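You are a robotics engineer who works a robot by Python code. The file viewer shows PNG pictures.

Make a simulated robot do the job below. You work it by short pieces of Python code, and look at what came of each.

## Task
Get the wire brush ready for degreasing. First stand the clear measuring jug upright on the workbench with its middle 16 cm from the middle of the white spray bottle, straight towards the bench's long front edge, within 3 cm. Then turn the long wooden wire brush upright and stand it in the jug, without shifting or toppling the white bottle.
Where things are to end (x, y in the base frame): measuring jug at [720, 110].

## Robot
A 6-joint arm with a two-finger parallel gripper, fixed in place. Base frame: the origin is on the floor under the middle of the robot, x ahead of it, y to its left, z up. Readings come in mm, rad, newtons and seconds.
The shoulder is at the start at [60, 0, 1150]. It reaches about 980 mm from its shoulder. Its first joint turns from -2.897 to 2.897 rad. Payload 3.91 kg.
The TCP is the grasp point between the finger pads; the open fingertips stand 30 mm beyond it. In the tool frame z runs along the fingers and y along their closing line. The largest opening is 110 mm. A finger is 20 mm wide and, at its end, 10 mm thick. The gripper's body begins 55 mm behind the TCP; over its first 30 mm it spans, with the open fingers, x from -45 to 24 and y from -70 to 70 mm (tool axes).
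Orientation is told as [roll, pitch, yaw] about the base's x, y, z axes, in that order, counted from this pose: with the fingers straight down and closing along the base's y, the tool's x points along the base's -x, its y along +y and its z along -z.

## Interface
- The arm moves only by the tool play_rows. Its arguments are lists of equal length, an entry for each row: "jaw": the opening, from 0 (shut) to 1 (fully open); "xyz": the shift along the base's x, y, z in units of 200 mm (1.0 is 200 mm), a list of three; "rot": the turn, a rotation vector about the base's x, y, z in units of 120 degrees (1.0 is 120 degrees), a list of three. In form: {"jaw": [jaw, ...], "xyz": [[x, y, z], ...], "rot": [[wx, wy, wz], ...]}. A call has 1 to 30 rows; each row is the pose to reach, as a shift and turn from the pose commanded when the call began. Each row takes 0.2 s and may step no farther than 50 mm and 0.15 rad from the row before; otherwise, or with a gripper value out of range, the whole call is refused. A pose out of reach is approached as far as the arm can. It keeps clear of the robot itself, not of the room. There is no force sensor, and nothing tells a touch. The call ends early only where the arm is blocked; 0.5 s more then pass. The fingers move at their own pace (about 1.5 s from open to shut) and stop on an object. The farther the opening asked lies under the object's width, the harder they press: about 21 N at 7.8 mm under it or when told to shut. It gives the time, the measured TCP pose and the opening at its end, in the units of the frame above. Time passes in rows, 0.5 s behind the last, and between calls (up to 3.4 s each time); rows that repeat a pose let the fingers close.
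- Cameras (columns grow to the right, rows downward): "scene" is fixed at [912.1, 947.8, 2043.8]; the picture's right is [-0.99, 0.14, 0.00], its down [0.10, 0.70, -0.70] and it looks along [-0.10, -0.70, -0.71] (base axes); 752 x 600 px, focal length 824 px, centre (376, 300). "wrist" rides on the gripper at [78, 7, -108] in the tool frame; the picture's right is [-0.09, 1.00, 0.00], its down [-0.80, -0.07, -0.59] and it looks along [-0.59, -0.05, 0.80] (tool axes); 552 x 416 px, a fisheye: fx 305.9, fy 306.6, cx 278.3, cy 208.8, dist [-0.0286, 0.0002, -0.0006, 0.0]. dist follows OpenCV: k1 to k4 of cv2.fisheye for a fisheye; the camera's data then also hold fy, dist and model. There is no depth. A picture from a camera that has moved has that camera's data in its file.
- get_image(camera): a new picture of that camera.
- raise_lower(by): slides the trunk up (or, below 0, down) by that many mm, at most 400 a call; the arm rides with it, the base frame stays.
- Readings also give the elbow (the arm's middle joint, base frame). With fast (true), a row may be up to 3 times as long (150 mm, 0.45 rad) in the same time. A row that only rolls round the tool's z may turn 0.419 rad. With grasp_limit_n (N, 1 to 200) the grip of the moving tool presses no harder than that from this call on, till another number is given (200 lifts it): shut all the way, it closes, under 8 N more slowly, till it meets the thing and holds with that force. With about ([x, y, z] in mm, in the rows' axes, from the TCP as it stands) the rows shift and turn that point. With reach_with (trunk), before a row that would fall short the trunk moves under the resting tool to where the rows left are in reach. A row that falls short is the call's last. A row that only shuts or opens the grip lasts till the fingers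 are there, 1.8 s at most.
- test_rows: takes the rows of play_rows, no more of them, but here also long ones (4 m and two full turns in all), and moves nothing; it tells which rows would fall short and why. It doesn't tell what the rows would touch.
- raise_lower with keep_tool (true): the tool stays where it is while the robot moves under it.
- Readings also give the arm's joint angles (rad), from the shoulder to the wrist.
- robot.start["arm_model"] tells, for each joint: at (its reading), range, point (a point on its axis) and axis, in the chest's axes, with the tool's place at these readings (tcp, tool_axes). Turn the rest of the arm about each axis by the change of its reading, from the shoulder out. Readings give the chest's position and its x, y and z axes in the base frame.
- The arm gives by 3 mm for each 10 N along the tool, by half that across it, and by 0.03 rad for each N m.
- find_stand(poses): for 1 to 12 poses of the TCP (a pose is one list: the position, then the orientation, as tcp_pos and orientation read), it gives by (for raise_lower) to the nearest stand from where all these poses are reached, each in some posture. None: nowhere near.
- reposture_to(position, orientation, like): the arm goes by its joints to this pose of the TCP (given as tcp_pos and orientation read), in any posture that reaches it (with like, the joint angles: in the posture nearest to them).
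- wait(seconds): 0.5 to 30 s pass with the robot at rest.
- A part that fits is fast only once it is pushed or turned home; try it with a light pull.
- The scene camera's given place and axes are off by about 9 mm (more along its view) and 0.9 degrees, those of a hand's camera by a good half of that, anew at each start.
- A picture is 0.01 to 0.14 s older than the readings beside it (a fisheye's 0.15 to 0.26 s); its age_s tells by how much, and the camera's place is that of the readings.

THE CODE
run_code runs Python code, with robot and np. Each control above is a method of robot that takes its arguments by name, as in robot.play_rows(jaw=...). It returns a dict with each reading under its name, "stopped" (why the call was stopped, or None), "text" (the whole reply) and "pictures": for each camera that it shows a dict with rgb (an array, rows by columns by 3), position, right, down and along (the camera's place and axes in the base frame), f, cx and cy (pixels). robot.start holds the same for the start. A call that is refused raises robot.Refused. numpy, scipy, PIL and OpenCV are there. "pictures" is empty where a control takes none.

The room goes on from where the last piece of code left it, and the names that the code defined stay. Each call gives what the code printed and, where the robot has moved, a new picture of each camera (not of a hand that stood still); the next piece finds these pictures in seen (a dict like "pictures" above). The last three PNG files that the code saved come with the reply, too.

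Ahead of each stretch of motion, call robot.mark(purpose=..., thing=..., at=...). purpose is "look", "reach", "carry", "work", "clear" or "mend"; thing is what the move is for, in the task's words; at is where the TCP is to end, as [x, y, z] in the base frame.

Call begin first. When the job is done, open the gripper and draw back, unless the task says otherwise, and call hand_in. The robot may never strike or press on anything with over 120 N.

Request:
begin()

```text
The code runs in /workdir/runs/start0.
clock: 0.0
tcp_pos: [472.2, 17.0, 1306.0]
orientation: [-0.001, 0.001, -0.002]
grip_width: 110.0
joint angles: [-0.04, 0.009, 0.0, 1.766, 0.0, 1.365, 0.04]
elbow: [103.4, 3.3, 1550.5]
trunk travel left (down, up): [-575.0, 35.0]
chest position: [0.2, -0.1, 1149.9]
chest axes: [[1.0, -0.0002, -0.0001], [0.0002, 1.0, 0.0], [0.0001, 0.0, 1.0]]
at 0 s; pictures: scene, wrist
```

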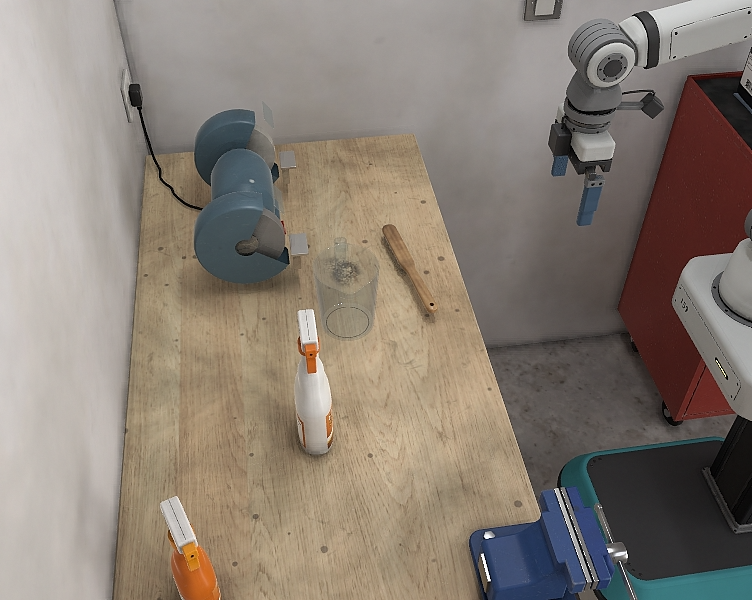

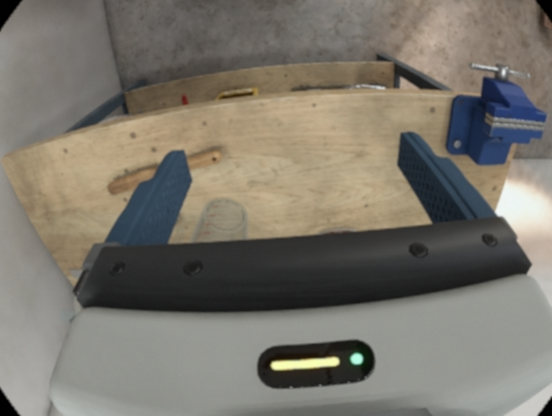

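```python
import numpy as np, cv2
from PIL import Image
s=robot.start
for k,v in s.items():
    if k=='pictures':
        for c,d in v.items():
            print(c,{kk:(vv if kk!='rgb' else vv.shape) for kk,vv in d.items()})
    else: print(k,v)
im=s['pictures']['scene']['rgb']
Image.fromarray(im[200:480,260:480]).resize((880,1120),Image.LANCZOS).save('a.png')
Image.fromarray(s['pictures']['wrist']['rgb']).resize((1380,1040),Image.LANCZOS).save('b.png')
```

```text
stopped None
text clock: 0.0
tcp_pos: [472.2, 17.0, 1306.0]
orientation: [-0.001, 0.001, -0.002]
grip_width: 110.0
joint angles: [-0.04, 0.009, 0.0, 1.766, 0.0, 1.365, 0.04]
elbow: [103.4, 3.3, 1550.5]
trunk travel left (down, up): [-575.0, 35.0]
chest position: [0.2, -0.1, 1149.9]
chest axes: [[1.0, -0.0002, -0.0001], [0.0002, 1.0, 0.0], [0.0001, 0.0, 1.0]]
clock 0.0
tcp_pos [472.2, 17.0, 1306.0]
orientation [-0.001, 0.001, -0.002]
grip_width 110.0
joint angles [-0.04, 0.009, 0.0, 1.766, 0.0, 1.365, 0.04]
elbow [103.4, 3.3, 1550.5]
trunk travel left (down, up) [-575.0, 35.0]
chest position [0.2, -0.1, 1149.9]
chest axes [[1.0, -0.0002, -0.0001], [0.0002, 1.0, 0.0], [0.0001, 0.0, 1.0]]
scene {'position': array([ 912.1,  947.8, 2043.8]), 'right': array([-0.9899,  0.1417,  0.    ]), 'down': array([ 0.1006,  0.7032, -0.7038]), 'along': array([-0.0997, -0.6967, -0.7104]), 'f': 824.2, 'cx': 376.0, 'cy': 300.0, 'age_s': 0.08, 'rgb': (600, 752, 3)}
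wrist {'position': array([ 393.5,   21. , 1414.8]), 'right': array([8.730e-02, 9.962e-01, 5.000e-04]), 'down': array([ 0.8015, -0.0705,  0.5938]), 'along': array([ 0.5916, -0.0514, -0.8045]), 'f': 305.9, 'cx': 278.3, 'cy': 208.8, 'fy': 306.6, 'dist': array([-0.0286,  0.0002, -0.0006,  0.    ]), 'model': 'fisheye', 'age_s': 0.173, 'rgb': (416, 552, 3)}
arm_model {'at': [-0.03944, 0.00925, 0.0, 1.7668, 0.0, 1.36555, 0.03962], 'range': [[-2.86234, 2.86234], [-1.46608, 2.05949], [0.0, 0.0], [0.03491, 2.56563], [-2.86234, 2.86234], [-2.00713, 2.00713], [-3.00197, 3.00197]], 'point': [[59.9, 0.0, -159.8], [59.9, 0.0, 0.2], [61.0, 0.0, 120.2], [101.3, 1.6, 399.8], [224.9, 6.5, 412.7], [471.0, 16.2, 361.4], [471.0, 16.2, 291.4]], 'axis': [[0.0001, 0.0, -1.0], [-0.0395, 0.9992, 0.0], [0.0, 0.0, 0.0], [-0.0395, 0.9992, 0.0], [0.9783, 0.0386, -0.2038], [-0.0395, 0.9992, 0.0], [0.0001, 0.0, -1.0]], 'slides': [False, False, False, False, False, False, False], 'tcp': [471.0, 16.2, 156.4], 'tool_axes': [[-1.0, 0.0002, -0.0001], [0.0002, 1.0, 0.0], [0.0001, 0.0, -1.0]]}
at 0 s; pictures: a.png, b.png
```

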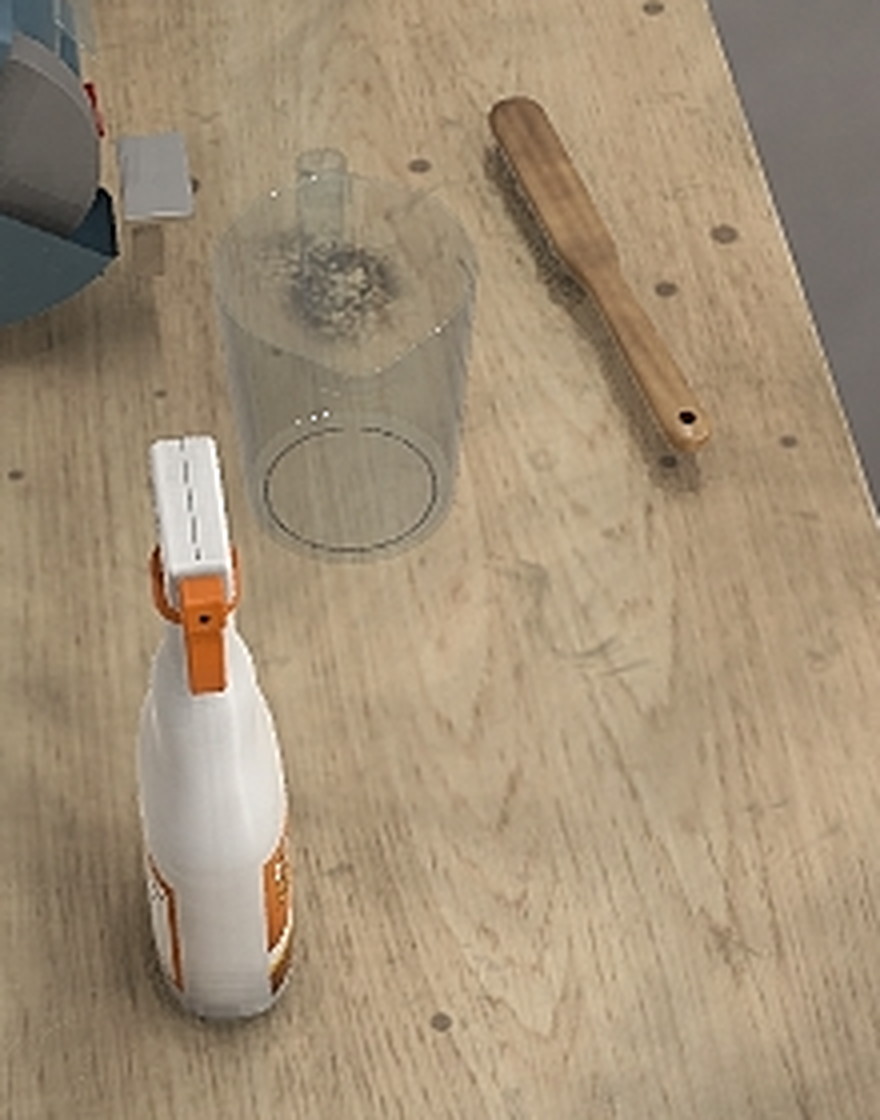

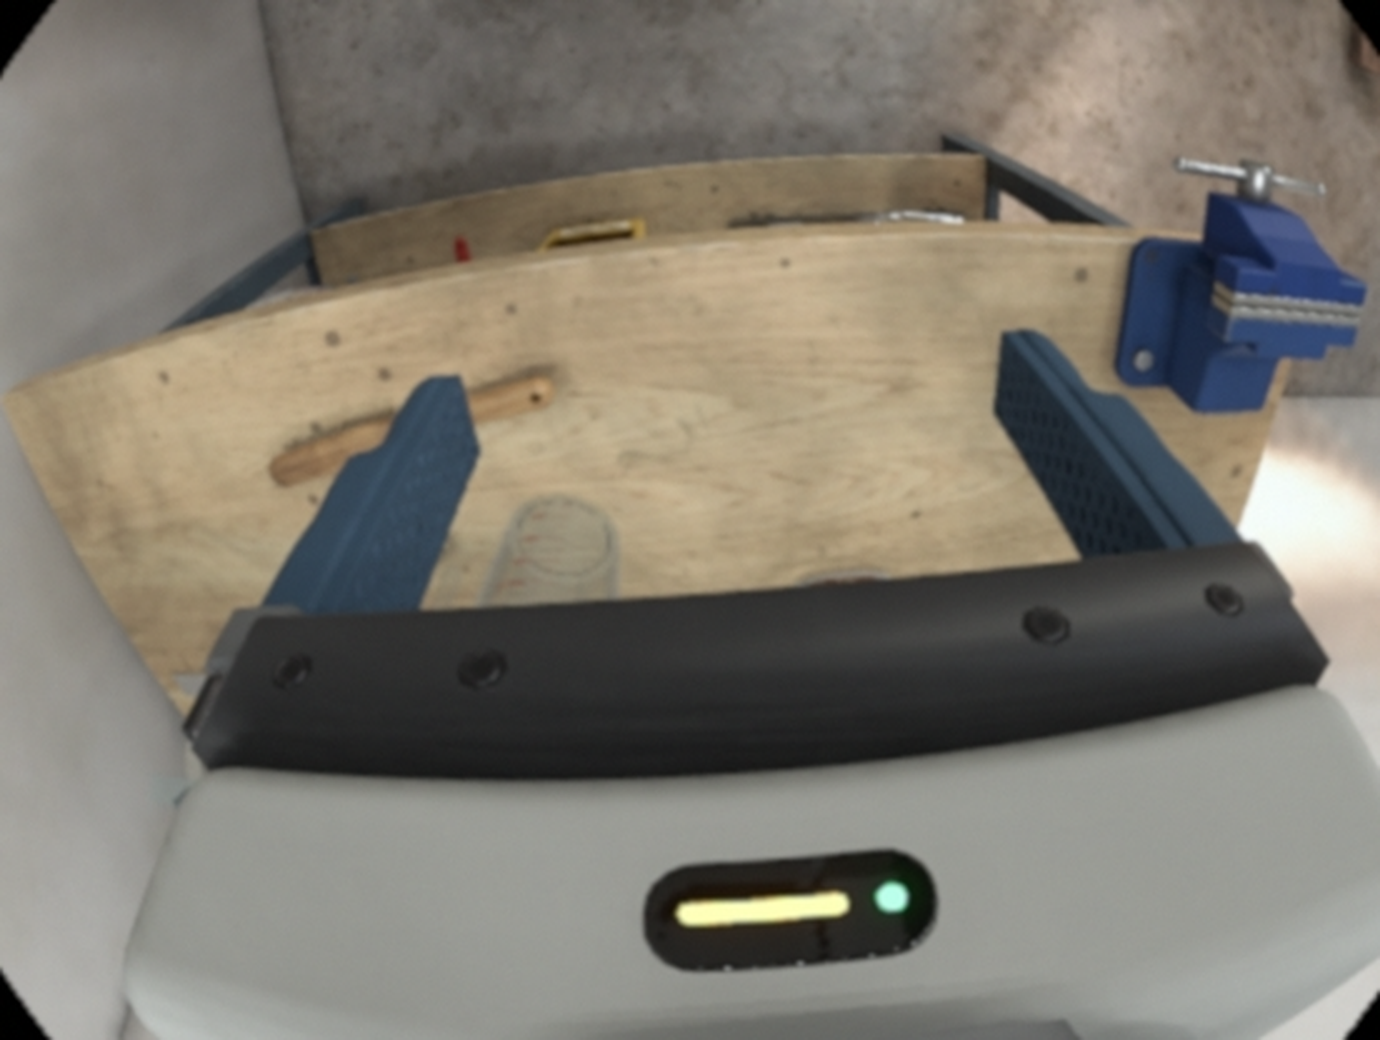

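```python
from scipy.spatial.transform import Rotation as Rot
from scipy.optimize import least_squares
def ray(c,u,v):
    if c.get('model')=='fisheye':
        x=(u-c['cx'])/c['f']; y=(v-c['cy'])/c['fy']; rd=np.hypot(x,y); th=rd
        k=c['dist']
        for _ in range(20):
            th=rd/(1+k[0]*th**2+k[1]*th**4+k[2]*th**6+k[3]*th**8)
        d=np.array([x/max(rd,1e-9)*np.sin(th),y/max(rd,1e-9)*np.sin(th),np.cos(th)])
    else:
        d=np.array([(u-c['cx'])/c['f'],(v-c['cy'])/c['f'],1.])
    d=d[0]*np.array(c['right'])+d[1]*np.array(c['down'])+d[2]*np.array(c['along'])
    return np.array(c['position'],float),d/np.linalg.norm(d)
def proj(c,P):
    P=np.atleast_2d(np.array(P,float))-c['position']
    x=P@c['right'];y=P@c['down'];z=P@c['along']
    if c.get('model')=='fisheye':
        r=np.hypot(x,y);th=np.arctan2(r,z);k=c['dist']
        td=th*(1+k[0]*th**2+k[1]*th**4+k[2]*th**6+k[3]*th**8)
        return np.c_[c['cx']+c['f']*td*x/r,c['cy']+c['fy']*td*y/r]
    return np.c_[c['cx']+c['f']*x/z,c['cy']+c['f']*y/z]
def onz(c,u,v,z):
    o,d=ray(c,u,v);return o+d*(z-o[2])/d[2]
def tri(rs):
    A=np.zeros((3,3));b=np.zeros(3)
    for o,d in rs:
        M=np.eye(3)-np.outer(d,d);A+=M;b+=M@o
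    p=np.linalg.solve(A,b)
    return p,[round(float(np.linalg.norm(np.cross(p-o,d))),1) for o,d in rs]
S0=s['pictures']['scene'];W0=s['pictures']['wrist']
np.set_printoptions(precision=1,suppress=True,linewidth=150)
pairs={'hole':((432,304.25),(537,397)),'k1':((441,258.5),(332,338)),'k2':((426.5,272.25),(385,373)),'k3':((457.25,310.25),(511,309)),'k4':((370.25,455.5),(916,514)),'k5':((518,504),(1081,274)),'k6':((490,391),(785,262)),'k7':((423,202),(164,377)),'k8':((365,241.5),(313,499))}
for k,(a,b) in pairs.items():
    print(k,*tri([ray(S0,a[0]-.5,a[1]-.5),ray(W0,b[0]/2.5-.5,b[1]/2.5-.5)]))
Image.fromarray(im[215:350,295:400]).resize((945,1215),Image.BICUBIC).save('a.png')
Image.fromarray(im[215:335,365:455]).resize((900,1200),Image.BICUBIC).save('b.png')
Image.fromarray(im).resize((1504,1200),Image.BICUBIC).save('c.png')
```

```text
hole [ 644.3 -127.   911.8] [9.3, 9.3]
k1 [ 588.5 -312.6  856.6] [7.5, 7.5]
k2 [ 627.6 -269.9  860.9] [8.1, 8.1]
k3 [ 587.1 -145.6  868.4] [9.6, 9.6]
k4 [803.7 176.  880.3] [10.6, 10.6]
k5 [580.5 300.3 884.9] [12.4, 12.4]
k6 [570.2  65.2 875. ] [10.8, 10.8]
k7 [ 590.9 -526.4  844.8] [3.4, 3.4]
k8 [ 743.9 -388.9  859.7] [5.0, 5.0]
at 0 s; pictures: a.png, b.png, c.png
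```

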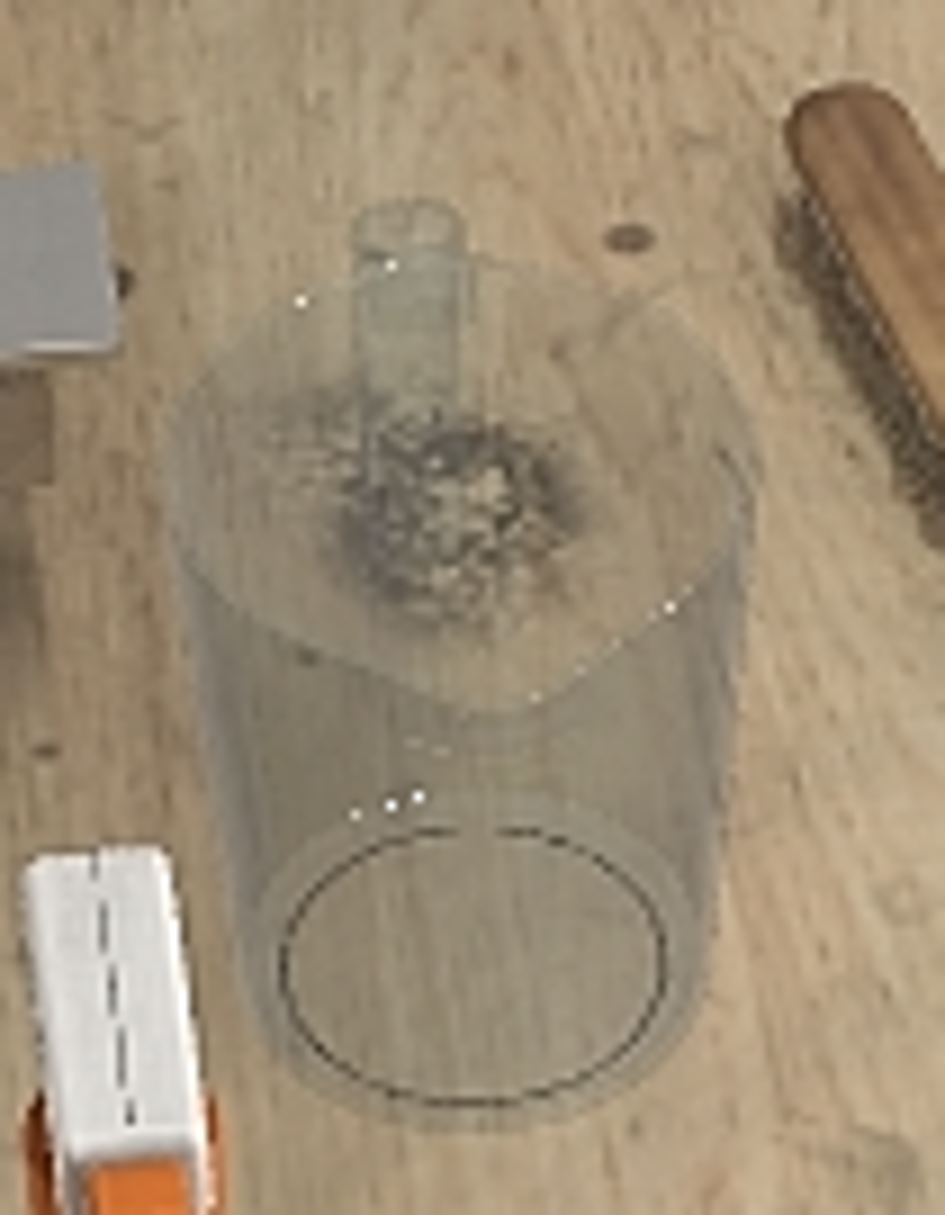

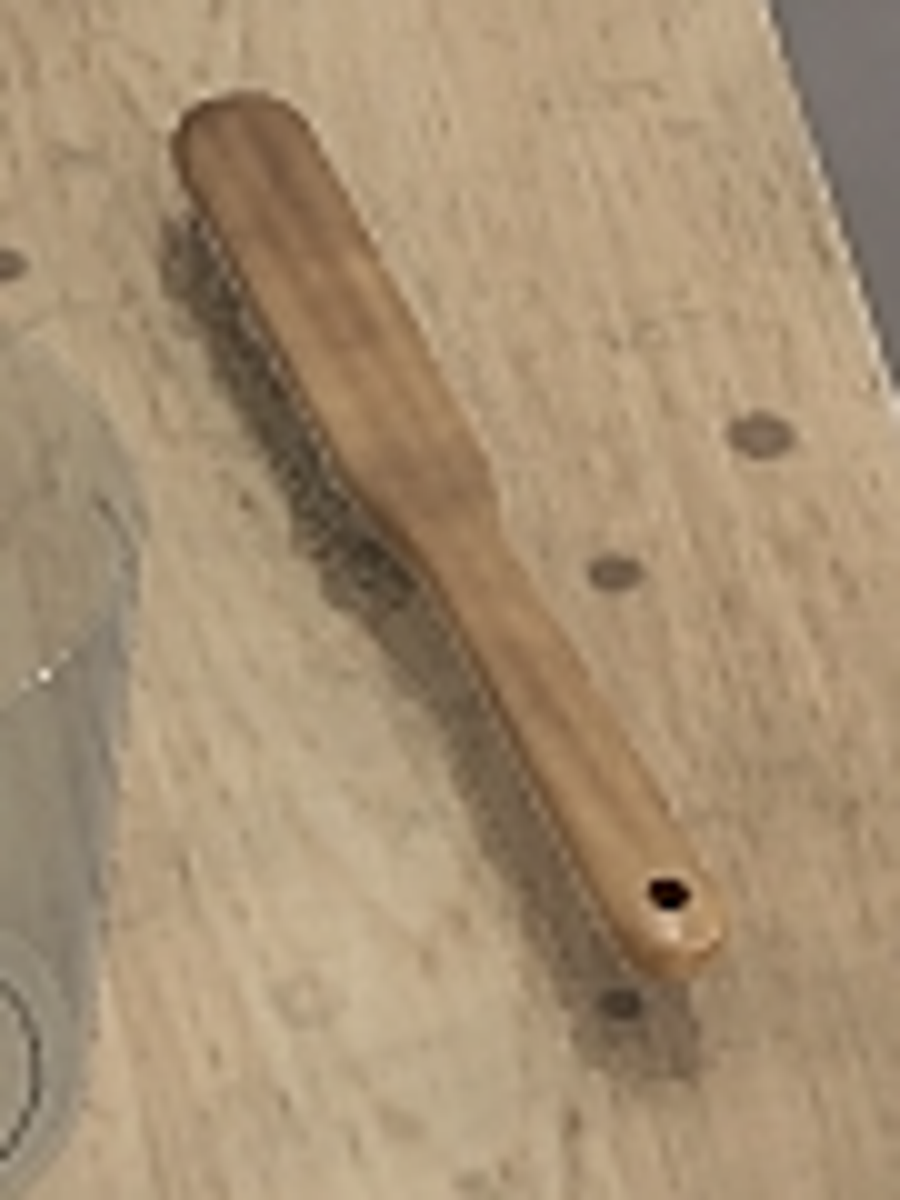

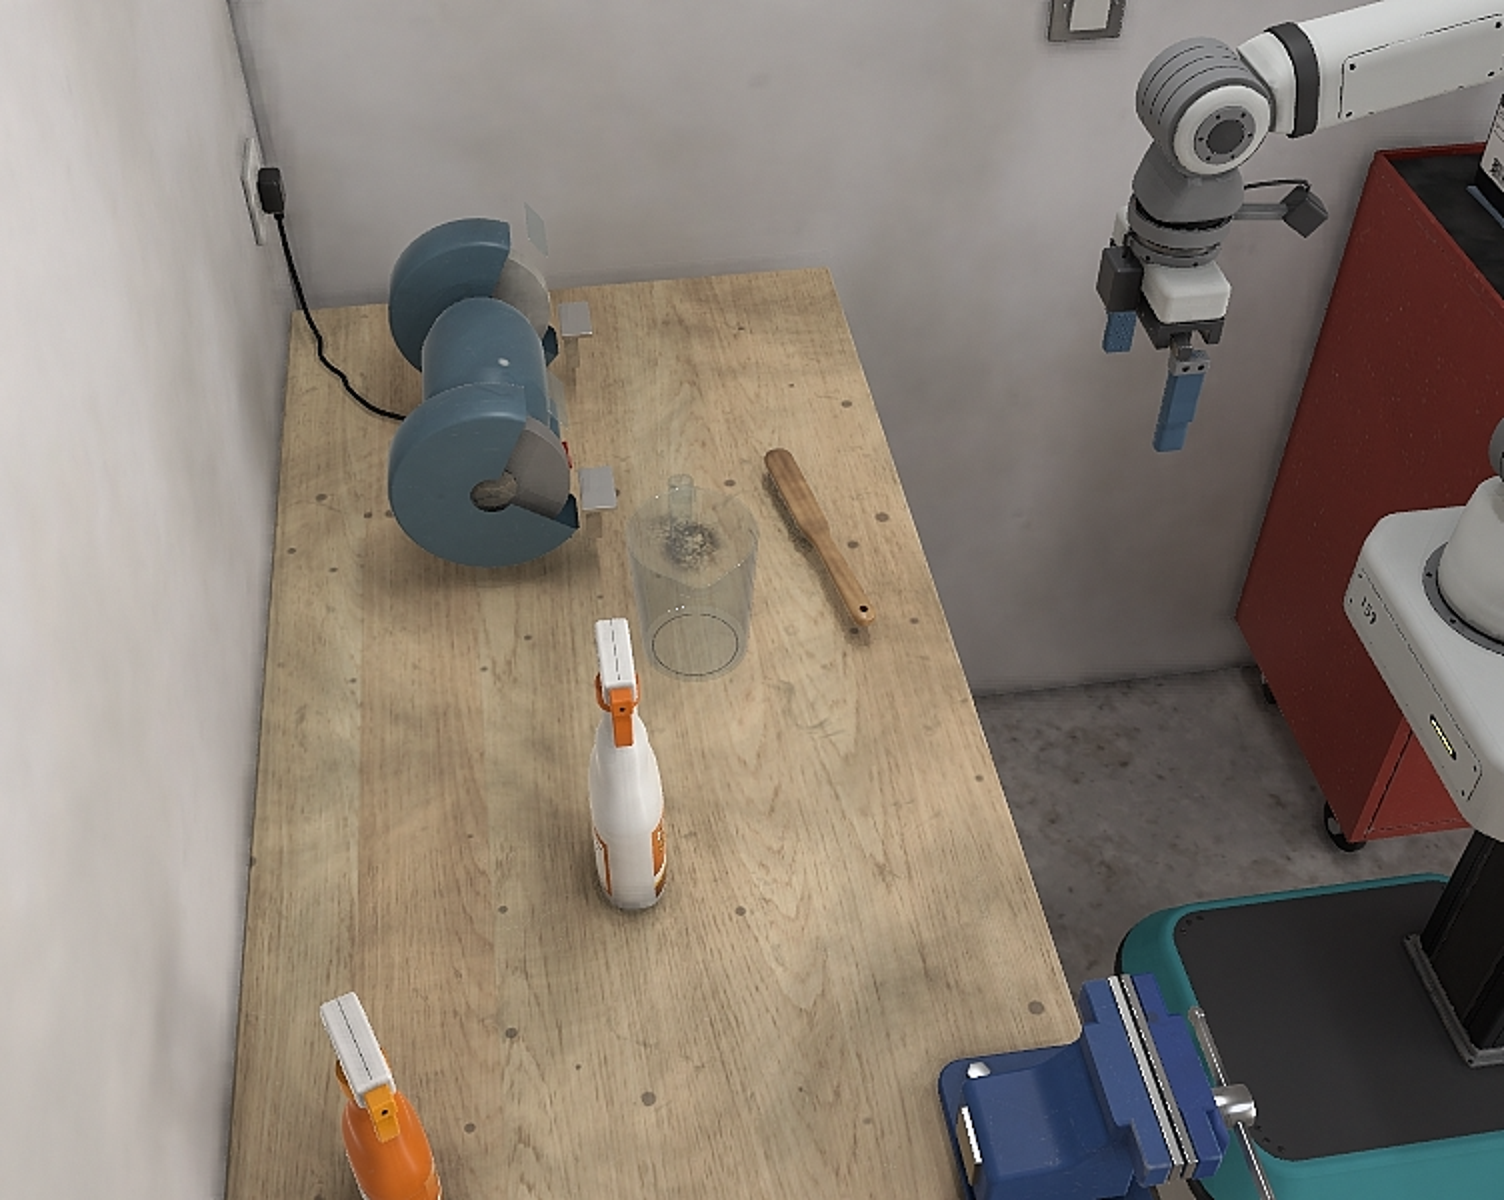

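```python
R0=np.array([[-1,0,0],[0,1,0],[0,0,-1.]])
def Rtool(o): return Rot.from_euler('xyz',o).as_matrix()@R0
def tool2base(r,p): return np.array(r['tcp_pos'])+np.atleast_2d(p)@Rtool(r['orientation']).T
tips=np.array([[sx*10,sy*y,30] for sy in(1,-1) for y in(55,65) for sx in (1,-1)],float)
print(np.c_[tips,proj(S0,tool2base(s,tips)),proj(W0,tool2base(s,tips))])
def crop(c,x0,y0,x1,y1,k,name,pts=None,grid=10):
    a=cv2.resize(np.ascontiguousarray(c['rgb'][y0:y1,x0:x1]),None,fx=k,fy=k,interpolation=cv2.INTER_CUBIC)
    if grid:
        for x in range((x0//grid+1)*grid,x1,grid):
            X=int((x-x0+.5)*k);cv2.line(a,(X,0),(X,8),(255,255,0),1);cv2.putText(a,str(x),(X-12,20),0,.4,(255,255,0),1)
        for y in range((y0//grid+1)*grid,y1,grid):
            Y=int((y-y0+.5)*k);cv2.line(a,(0,Y),(8,Y),(255,255,0),1);cv2.putText(a,str(y),(10,Y+4),0,.4,(255,255,0),1)
    if pts is not None:
        for u,v in pts: cv2.circle(a,(int((u-x0+.5)*k),int((v-y0+.5)*k)),2,(255,0,0),-1)
    Image.fromarray(a).save(name)
crop(S0,535,110,635,240,8,'a.png',proj(S0,tool2base(s,tips)))
crop(W0,90,110,290,260,6,'b.png',proj(W0,tool2base(s,tips)))
crop(W0,350,80,550,240,6,'c.png',proj(W0,tool2base(s,tips)))
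```

```text
[[ 10.   55.   30.  596.5 217.1 387.2 149.3]
 [-10.   55.   30.  583.2 218.4 383.8 181.9]
 [ 10.   65.   30.  598.8 221.5 404.5 148.9]
 [-10.   65.   30.  585.4 222.8 400.2 181. ]
 [ 10.  -55.   30.  573.4 172.1 178.9 165. ]
 [-10.  -55.   30.  560.9 173.2 187.7 195.9]
 [ 10.  -65.   30.  571.4 168.3 162.2 167. ]
 [-10.  -65.   30.  559.  169.4 171.7 197.3]]
at 0 s; pictures: a.png, b.png, c.png
```

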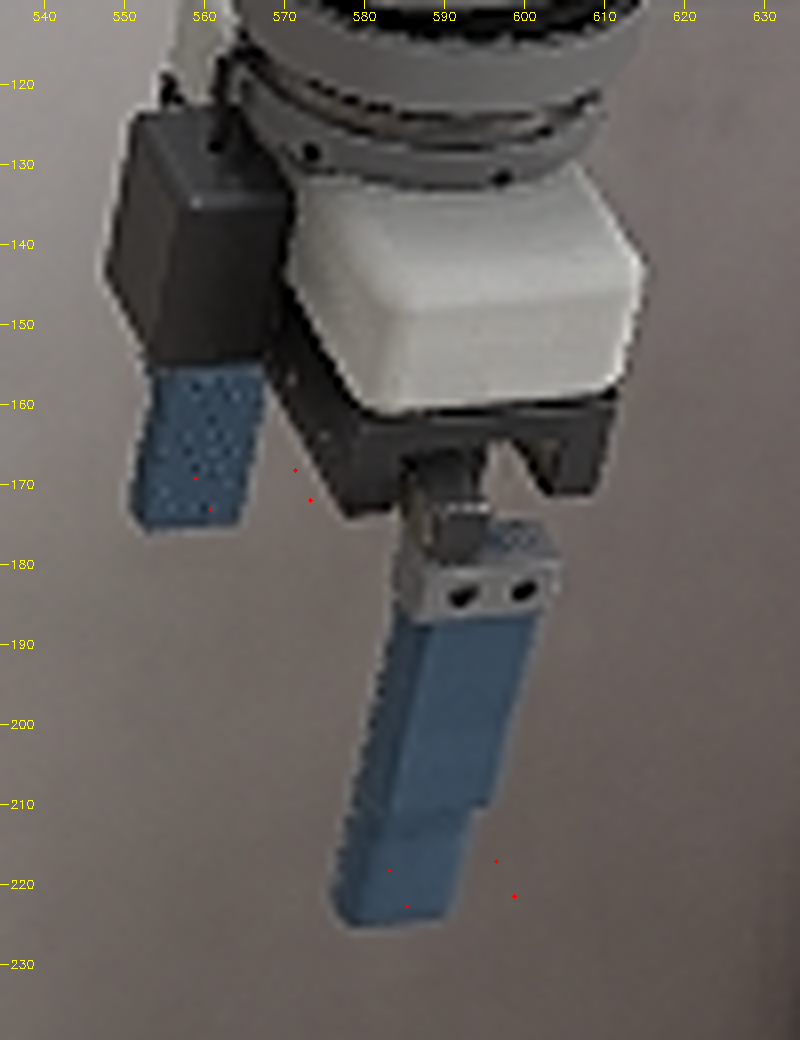

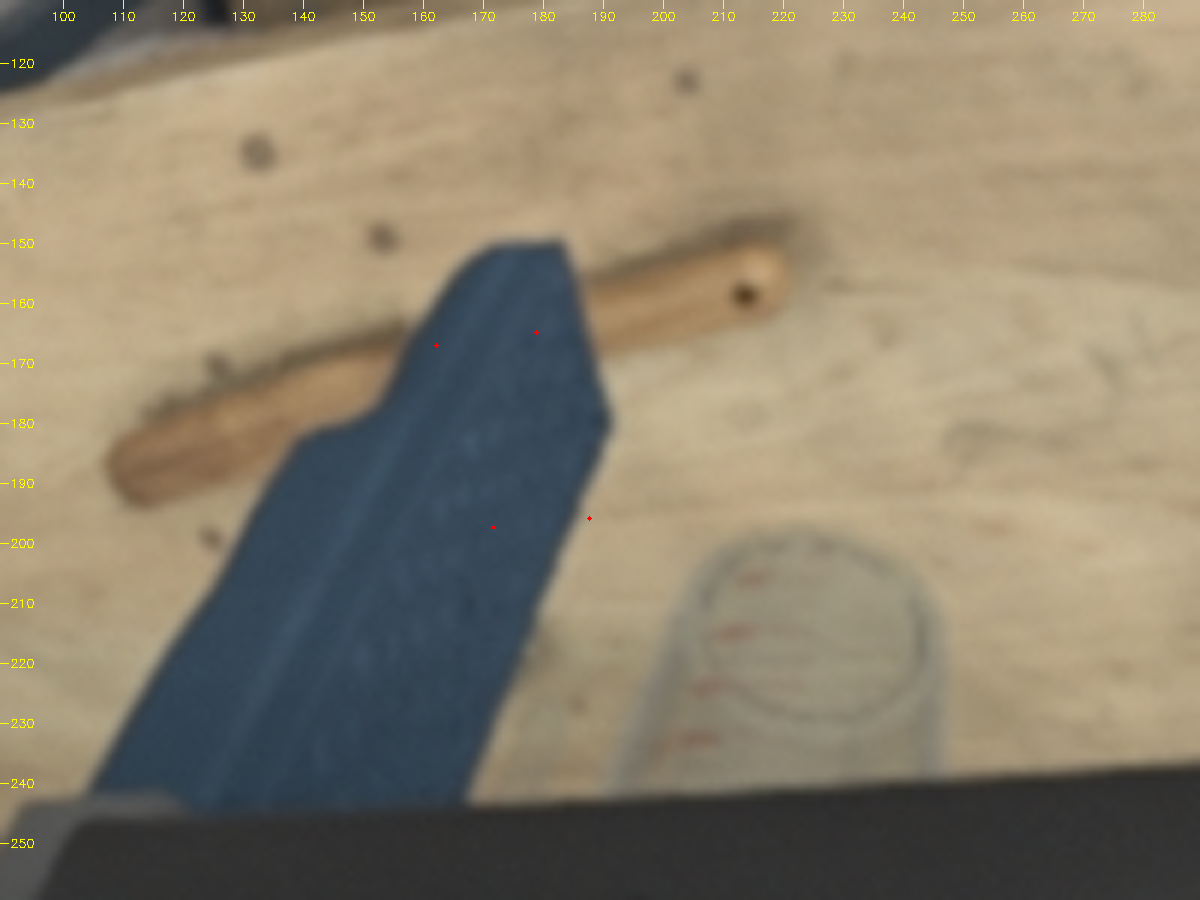

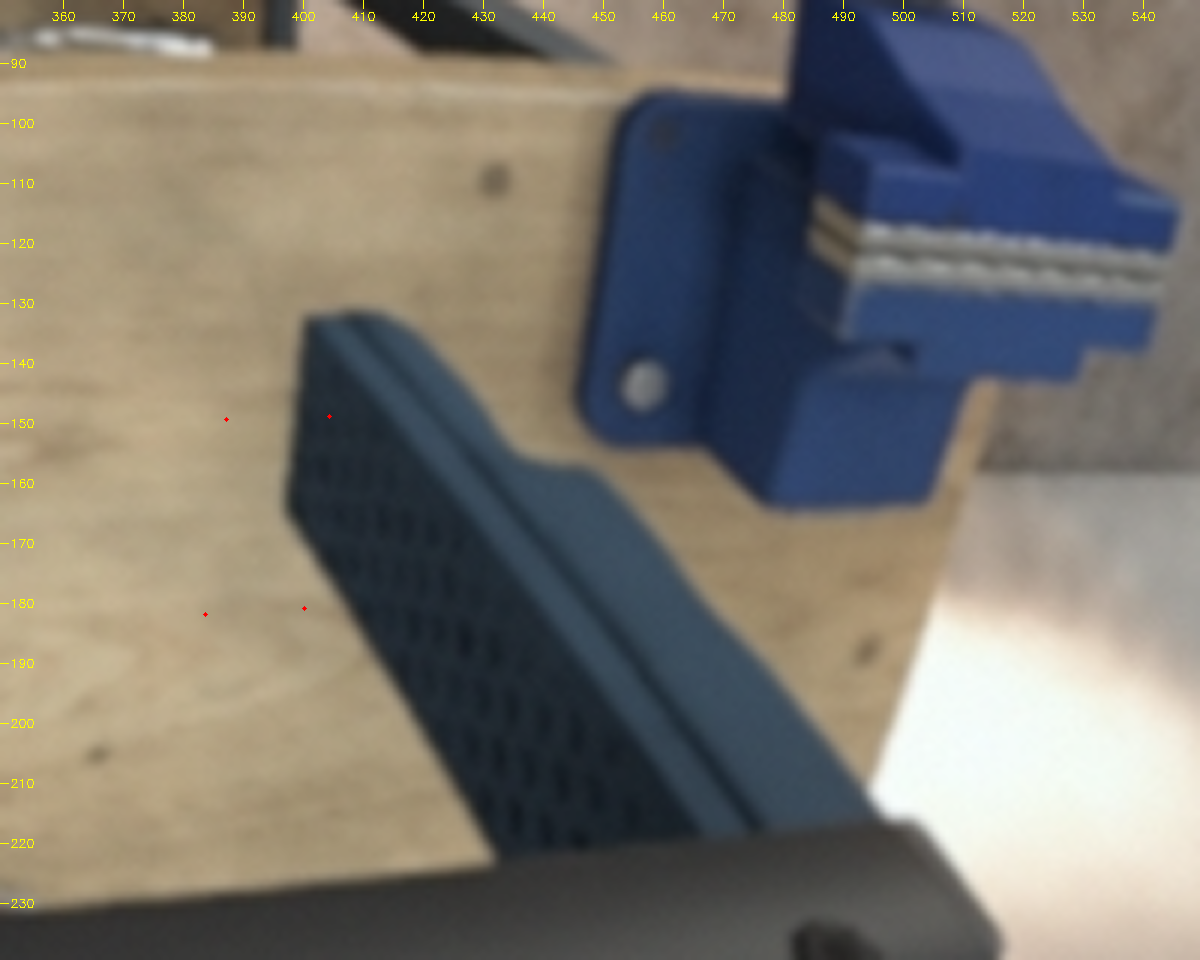

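```python
def corr(c,p,Rt=None):
    # p: 3 shift (mm), 3 rotvec (rad); in tool axes for wrist (Rt), base axes for scene
    d=dict(c);t=np.array(p[:3]);w=np.array(p[3:6])
    if Rt is not None: t=Rt@t;w=Rt@w
    R=Rot.from_rotvec(w).as_matrix()
    d['position']=np.array(c['position'])+t
    for k in('right','down','along'): d[k]=R@np.array(c[k])
    return d
def refine(c,u,v,r=4):
    g=cv2.GaussianBlur(cv2.cvtColor(c['rgb'],cv2.COLOR_RGB2GRAY).astype(float),(0,0),0.8)
    for _ in range(3):
        x0,y0=int(round(u))-r,int(round(v))-r
        p=g[y0:y0+2*r+1,x0:x0+2*r+1];w=np.clip(np.percentile(p,70)-p-0.3*(np.percentile(p,70)-p.min()),0,None)
        yy,xx=np.mgrid[:2*r+1,:2*r+1];u=x0+(w*xx).sum()/w.sum();v=y0+(w*yy).sum()/w.sum()
    return u,v
kn={}
for k,(a,b) in pairs.items():
    kn[k]=[refine(S0,a[0]-.5,a[1]-.5),refine(W0,b[0]/2.5-.5,b[1]/2.5-.5)]
    print(k,np.array(kn[k]).ravel(),a,np.array(b)/2.5)
kn['k9']=[refine(S0,324,549),refine(W0,494,188)]
def camtool(c):
    # tool axes from camera axes (fixed relation)
    M=np.c_[c['right'],c['down'],c['along']];return M@Mt.T
Mt=Rtool(s['orientation']).T@np.c_[W0['right'],W0['down'],W0['along']]
Pt=Rtool(s['orientation']).T@(W0['position']-np.array(s['tcp_pos']))
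print(Pt)
fw=[((10,-55,30),(183.5,149.5)),((-10,-55,30),(191.5,180)),((10,55,30),(400.3,132.5)),((-10,55,30),(397.3,164.5))]
fs=[((10,-55,30),(564.3,175)),((-10,-55,30),(552.3,176)),((10,65,30),(590.3,224.3)),((-10,65,30),(577.7,225.5))]
names=[k for k in kn if k not in('hole','k9')]
def res(x):
    S=corr(S0,x[:6]);W=corr(W0,x[6:12],camtool(W0));z=x[12];r=[]
    r+=list(x[:3]/6)+list(x[3:6]/np.radians(.55))+list(x[6:9]/4)+list(x[9:12]/np.radians(.35))
    for i,k in enumerate(names):
        P=[x[13+2*i],x[14+2*i],z]
        r+=list((proj(S,P)[0]-kn[k][0])/.4)+list((proj(W,P)[0]-kn[k][1])/.4)
    for p,uv in fw: r+=list((proj(W,tool2base(s,p))[0]-uv)/1.)
    for p,uv in fs: r+=list((proj(S,tool2base(s,p))[0]-uv)/1.)
    return np.array(r)
x0=np.r_[np.zeros(12),880,np.concatenate([onz(S0,*kn[k][0],880)[:2] for k in names])]
o=least_squares(res,x0,x_scale='jac');x=o.x
cov=np.linalg.inv(o.jac.T@o.jac)
print(x[:3],np.degrees(x[3:6]),x[6:9],np.degrees(x[9:12]),x[12],np.sqrt(cov[12,12]));print(o.fun)
print(x[13:].reshape(-1,2))
ps,pw,ZB=x[:6],x[6:12],x[12]
S=corr(S0,ps);W=corr(W0,pw,camtool(W0))
print('hole',tri([ray(S,*kn['hole'][0]),ray(W,*kn['hole'][1])]))
print('k9',tri([ray(S,*kn['k9'][0]),ray(W,*kn['k9'][1])]))
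for uv in[(414.5,133.5),(538,512),(146,155),(114,598),(347,322),(316.5,440)]: print(uv,onz(S,*uv,ZB))
```

```text
hole [431.2 304.1 213.7 159. ] (432, 304.25) [214.8 158.8]
k1 [440.6 258.2 132.6 135.1] (441, 258.5) [132.8 135.2]
k2 [426.  271.9 153.4 149.2] (426.5, 272.25) [154.  149.2]
k3 [456.6 310.  204.  123.2] (457.25, 310.25) [204.4 123.6]
k4 [369.7 455.1 366.  205.5] (370.25, 455.5) [366.4 205.6]
k5 [517.4 503.5 432.  109.8] (518, 504) [432.4 109.6]
k6 [489.2 388.6 313.5 104.6] (490, 391) [314.  104.8]
k7 [422.9 201.5  65.1 150.5] (423, 202) [ 65.6 150.8]
k8 [364.5 241.1 131.5 203.7] (365, 241.5) [125.2 199.6]
[  78.8    3.7 -108.7]
[ 3.3 -4.6  1.3] [ 0.2  0.8 -0.3] [-10.5  -6.7   1.7] [-0.4  0.1  0.1] 893.469030865633 2.6455982689665642
[ 0.5 -0.8  0.2  0.4  1.5 -0.5 -2.6 -1.7  0.4 -1.1  0.1  0.2  1.  -1.2  0.9  0.9  1.3 -1.4  1.   1.2  0.4 -1.   0.6  0.4  0.4 -1.3  1.4  1.  -1.
  0.6 -0.4 -1.4 -0.3 -0.2  0.2 -0.2  1.5 -1.4  1.3  1.4 -3.8  5.9 -4.8 -3.6  0.1 -1.5  0.7  1.4 -0.3 -0.7 -1.   1.6  1.  -0.1  0.6 -0.2  0.1  0.3
 -0.5  0.2]
[[ 580.9 -284. ]
 [ 618.6 -247.4]
 [ 580.4 -133.1]
 [ 795.2  175.2]
 [ 577.3  298.1]
 [ 565.2   65.9]
 [ 582.1 -473.2]
 [ 735.3 -349. ]]
hole (array([ 636.7, -118.4,  931.6]), [0.3, 0.3])
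k9 (array([810. , 423.5, 972.1]), [91.4, 91.4])
(414.5, 133.5) [ 554.8 -736.   893.5]
(538, 512) [548.5 317.  893.5]
(146, 155) [1200.7 -727.1  893.5]
(114, 598) [1194.8  367.4  893.5]
(347, 322) [ 796.2 -128.5  893.5]
(316.5, 440) [879.9 134.1 893.5]
at 0 s; pictures: none, as the robot has not moved
```

```python
kn['k8'][1]=(124.6,199.2)
o=least_squares(res,x0,x_scale='jac');x=o.x
cov=np.linalg.inv(o.jac.T@o.jac)
print(x[:3],np.degrees(x[3:6]),x[6:9],np.degrees(x[9:12]),x[12],np.sqrt(cov[12,12]));print(o.fun)
ps,pw,ZB=x[:6],x[6:12],x[12]
S=corr(S0,ps);W=corr(W0,pw,camtool(W0))
print('hole',tri([ray(S,*kn['hole'][0]),ray(W,*kn['hole'][1])]))
for uv in[(414.5,133.5),(538,512),(146,155),(114,598),(347,322),(316.5,440)]: print(uv,onz(S,*uv,ZB))
def circ(c,r,z,n=60):
    a=np.linspace(0,2*np.pi,n,endpoint=False);return np.c_[c[0]+r*np.cos(a),c[1]+r*np.sin(a),np.full(n,z)]
def sp(X,Y): return (295+X/9-.5,215+Y/9-.5)
ring=[sp(*p) for p in[(283,965),(664,962),(473,1104),(440,831),(520,832),(330,1058),(620,1056),(330,872),(620,873)]]
P=np.array([onz(S,*p,ZB+2) for p in ring])
f=least_squares(lambda q:np.hypot(*(P[:,:2]-q[:2]).T)-q[2],[800,-130,40]);print('ring',f.x,f.fun)
JC=f.x[:2]
rim=[sp(*p) for p in[(163,460),(763,470),(300,302),(391,265),(500,259),(670,607),(200,580),(305,645),(720,560),(680,325)]]
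for h in(130,140,150,160,170,180):
    P=np.array([onz(S,*p,ZB+h) for p in rim])
    f=least_squares(lambda q:np.hypot(*(P[:,:2]-q[:2]).T)-q[2],[800,-130,40]);print(h,f.x,f.fun, 'spout',onz(S,*sp(490,712),ZB+h),'handle',onz(S,*sp(408,200),ZB+h-10))
print('wrist ring',[onz(W,*p,ZB+2) for p in[(207.5,212),(243,214),(224,200),(225,229.5)]])
crop(S0,280,295,360,470,7,'a.png')
```

```text
[-1.1 -0.8 -0.8] [-0.2  0.2 -0.5] [-9.3 -5.4  2.3] [ 0.  -0.5  0.2] 893.6625436329174 2.6371353481604367
[-0.2 -0.1 -0.1 -0.4  0.3 -1.  -2.3 -1.4  0.6  0.  -1.3  0.6 -0.2  0.  -0.  -0.2  0.1  0.1 -0.1  0.1 -0.2  0.2 -0.1 -0.2  0.3  0.1 -0.2  0.4 -0.2
 -0.1  0.2 -0.3 -0.1  0.2 -0.1 -0.1 -0.1 -0.3  0.2 -0.2  0.4 -0.1  0.1  0.5 -0.  -1.6  0.8  1.1 -0.1 -0.7 -0.8  1.5  0.5 -0.1  0.1  0.   0.1 -0.2
 -0.6 -0.1]
hole (array([ 639.3, -121.1,  934.5]), [0.1, 0.1])
(414.5, 133.5) [ 553.  -748.1  893.7]
(538, 512) [554.3 315.  893.7]
(146, 155) [1204.2 -752.8  893.7]
(114, 598) [1201.5  358.7  893.7]
(347, 322) [ 798.8 -136.8  893.7]
(316.5, 440) [884.1 127.2 893.7]
ring [ 798.6 -136.    40.7] [-0.1 -0.2 -0.2 -0.4 -0.5 -0.3  0.6  0.9  0.2]
130 [ 796.1 -155.1   61. ] [-0.8  0.5 -1.8  1.   1.2 -0.4  1.   0.4 -0.7 -0.4] spout [ 799.4  -82.  1023.7] handle [ 795.7 -248.3 1013.7]
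140 [ 797.2 -144.3   60.4] [-0.8  0.4 -1.8  0.9  1.2 -0.4  1.   0.4 -0.7 -0.4] spout [ 800.5  -71.9 1033.7] handle [ 796.8 -236.7 1023.7]
150 [ 798.3 -133.5   59.8] [-0.8  0.4 -1.7  0.9  1.2 -0.4  1.   0.4 -0.7 -0.4] spout [ 801.6  -61.8 1043.7] handle [ 798.  -225.1 1033.7]
160 [ 799.5 -122.6   59.2] [-0.8  0.4 -1.7  0.9  1.2 -0.3  1.   0.4 -0.6 -0.4] spout [ 802.7  -51.7 1053.7] handle [ 799.1 -213.5 1043.7]
170 [ 800.6 -111.8   58.6] [-0.8  0.4 -1.7  0.9  1.2 -0.3  1.   0.4 -0.6 -0.4] spout [ 803.8  -41.6 1063.7] handle [ 800.2 -201.9 1053.7]
180 [ 801.7 -101.    58. ] [-0.8  0.4 -1.7  0.9  1.1 -0.3  1.   0.4 -0.6 -0.4] spout [ 804.9  -31.5 1073.7] handle [ 801.3 -190.3 1063.7]
wrist ring [array([ 783.8, -173.2,  895.7]), array([796.2, -96.2, 895.7]), array([ 756. , -130.3,  895.7]), array([ 836.3, -144.3,  895.7])]
at 0 s; pictures: a.png
```

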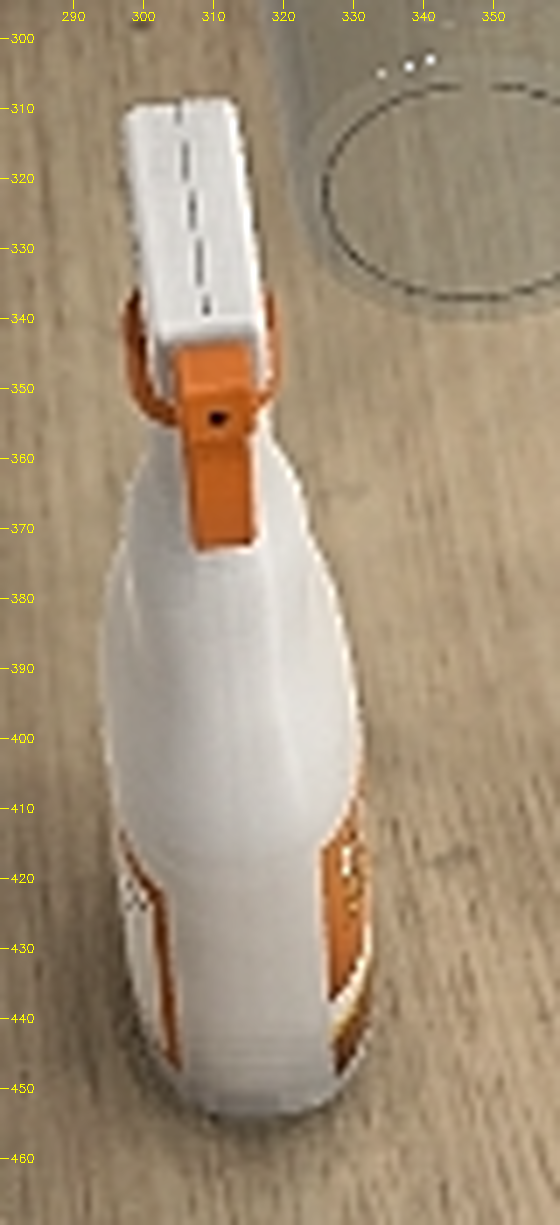

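```python
def bp(X,Y): return (365+X/10-.5,215+Y/10-.5)
for n,p in dict(headtip=(232,92),headL=(175,150),headR=(315,130),shL=(350,480),shR=(490,470),neckL=(440,580),neckR=(515,555),hL=(560,790),hR=(635,750),hole=(668,893),end=(690,965)).items():
    print(n,onz(S,*bp(*p),ZB+39))
print('tip tri',tri([ray(S,*bp(232,95)),ray(W,108,189.5)]))
print('bottle',onz(S,315,453.5,ZB),onz(S,297,440,ZB+5),onz(S,333,438,ZB+5))
for h in (230,250,270): print(h,onz(S,305,309,ZB+h),onz(S,309.5,341,ZB+h))
print('grinder rest',[onz(S,*p,ZB+90) for p in[(308,253),(306,233)]])
def eul(R): return Rot.from_matrix(R@R0.T).as_euler('xyz')
def RX(d): return Rot.from_euler('x',d,degrees=True).as_matrix()
def RY(d): return Rot.from_euler('y',d,degrees=True).as_matrix()
def RZ(d): return Rot.from_euler('z',d,degrees=True).as_matrix()
Rj=RY(4)@RZ(90)@R0
print(Rj)
Rb=RZ(10)@RX(-30)@RZ(90)@R0
poses=[[741,-136,1032,*eul(Rj)],[662,110,1032,*eul(Rj)],[652,-190,935,*eul(Rb)]]
for yaw in(0,-30,-60):
  for th in (78,102):
    Re=RZ(yaw)@RX(th-30)@RZ(90)@R0
    print(yaw,th,robot.find_stand(poses=[list(map(float,p)) for p in poses+[[720,110,1090,*eul(Re)],[720,110,1270,*eul(Re)]]])['text'])
```

```text
headtip [ 682.3 -369.1  932.7]
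headL [ 697.1 -352.3  932.7]
headR [ 667.1 -354.4  932.7]
shL [ 678.4 -246.6  932.7]
shR [ 650.2 -245.4  932.7]
neckL [ 665.8 -215.2  932.7]
neckR [ 649.9 -220.2  932.7]
hL [ 653.6 -153.8  932.7]
hR [ 637.2 -162.5  932.7]
hole [ 638.6 -123.4  932.7]
end [ 638.2 -104.1  932.7]
tip tri (array([ 681.3, -374.1,  927.3]), [0.2, 0.2])
bottle [889.3 153.8 893.7] [916.6 125.9 898.7] [856.4 130.8 898.7]
230 [ 882.5   42.7 1123.7] [ 881.9  110.7 1123.7]
250 [ 883.1   62.4 1143.7] [ 882.5  128.9 1143.7]
270 [ 883.7   82.1 1163.7] [ 883.1  147.1 1163.7]
grinder rest [array([ 858.8, -244.6,  983.7]), array([ 857.1, -304.2,  983.7])]
[[-0.  -1.  -0.1]
 [-1.   0.   0. ]
 [ 0.   0.1 -1. ]]
0 78 by: 0.0
0 102 by: 0.0
-30 78 by: 0.0
-30 102 by: 0.0
-60 78 by: 0.0
-60 102 by: 0.0
at 0 s; pictures: scene, wrist
```

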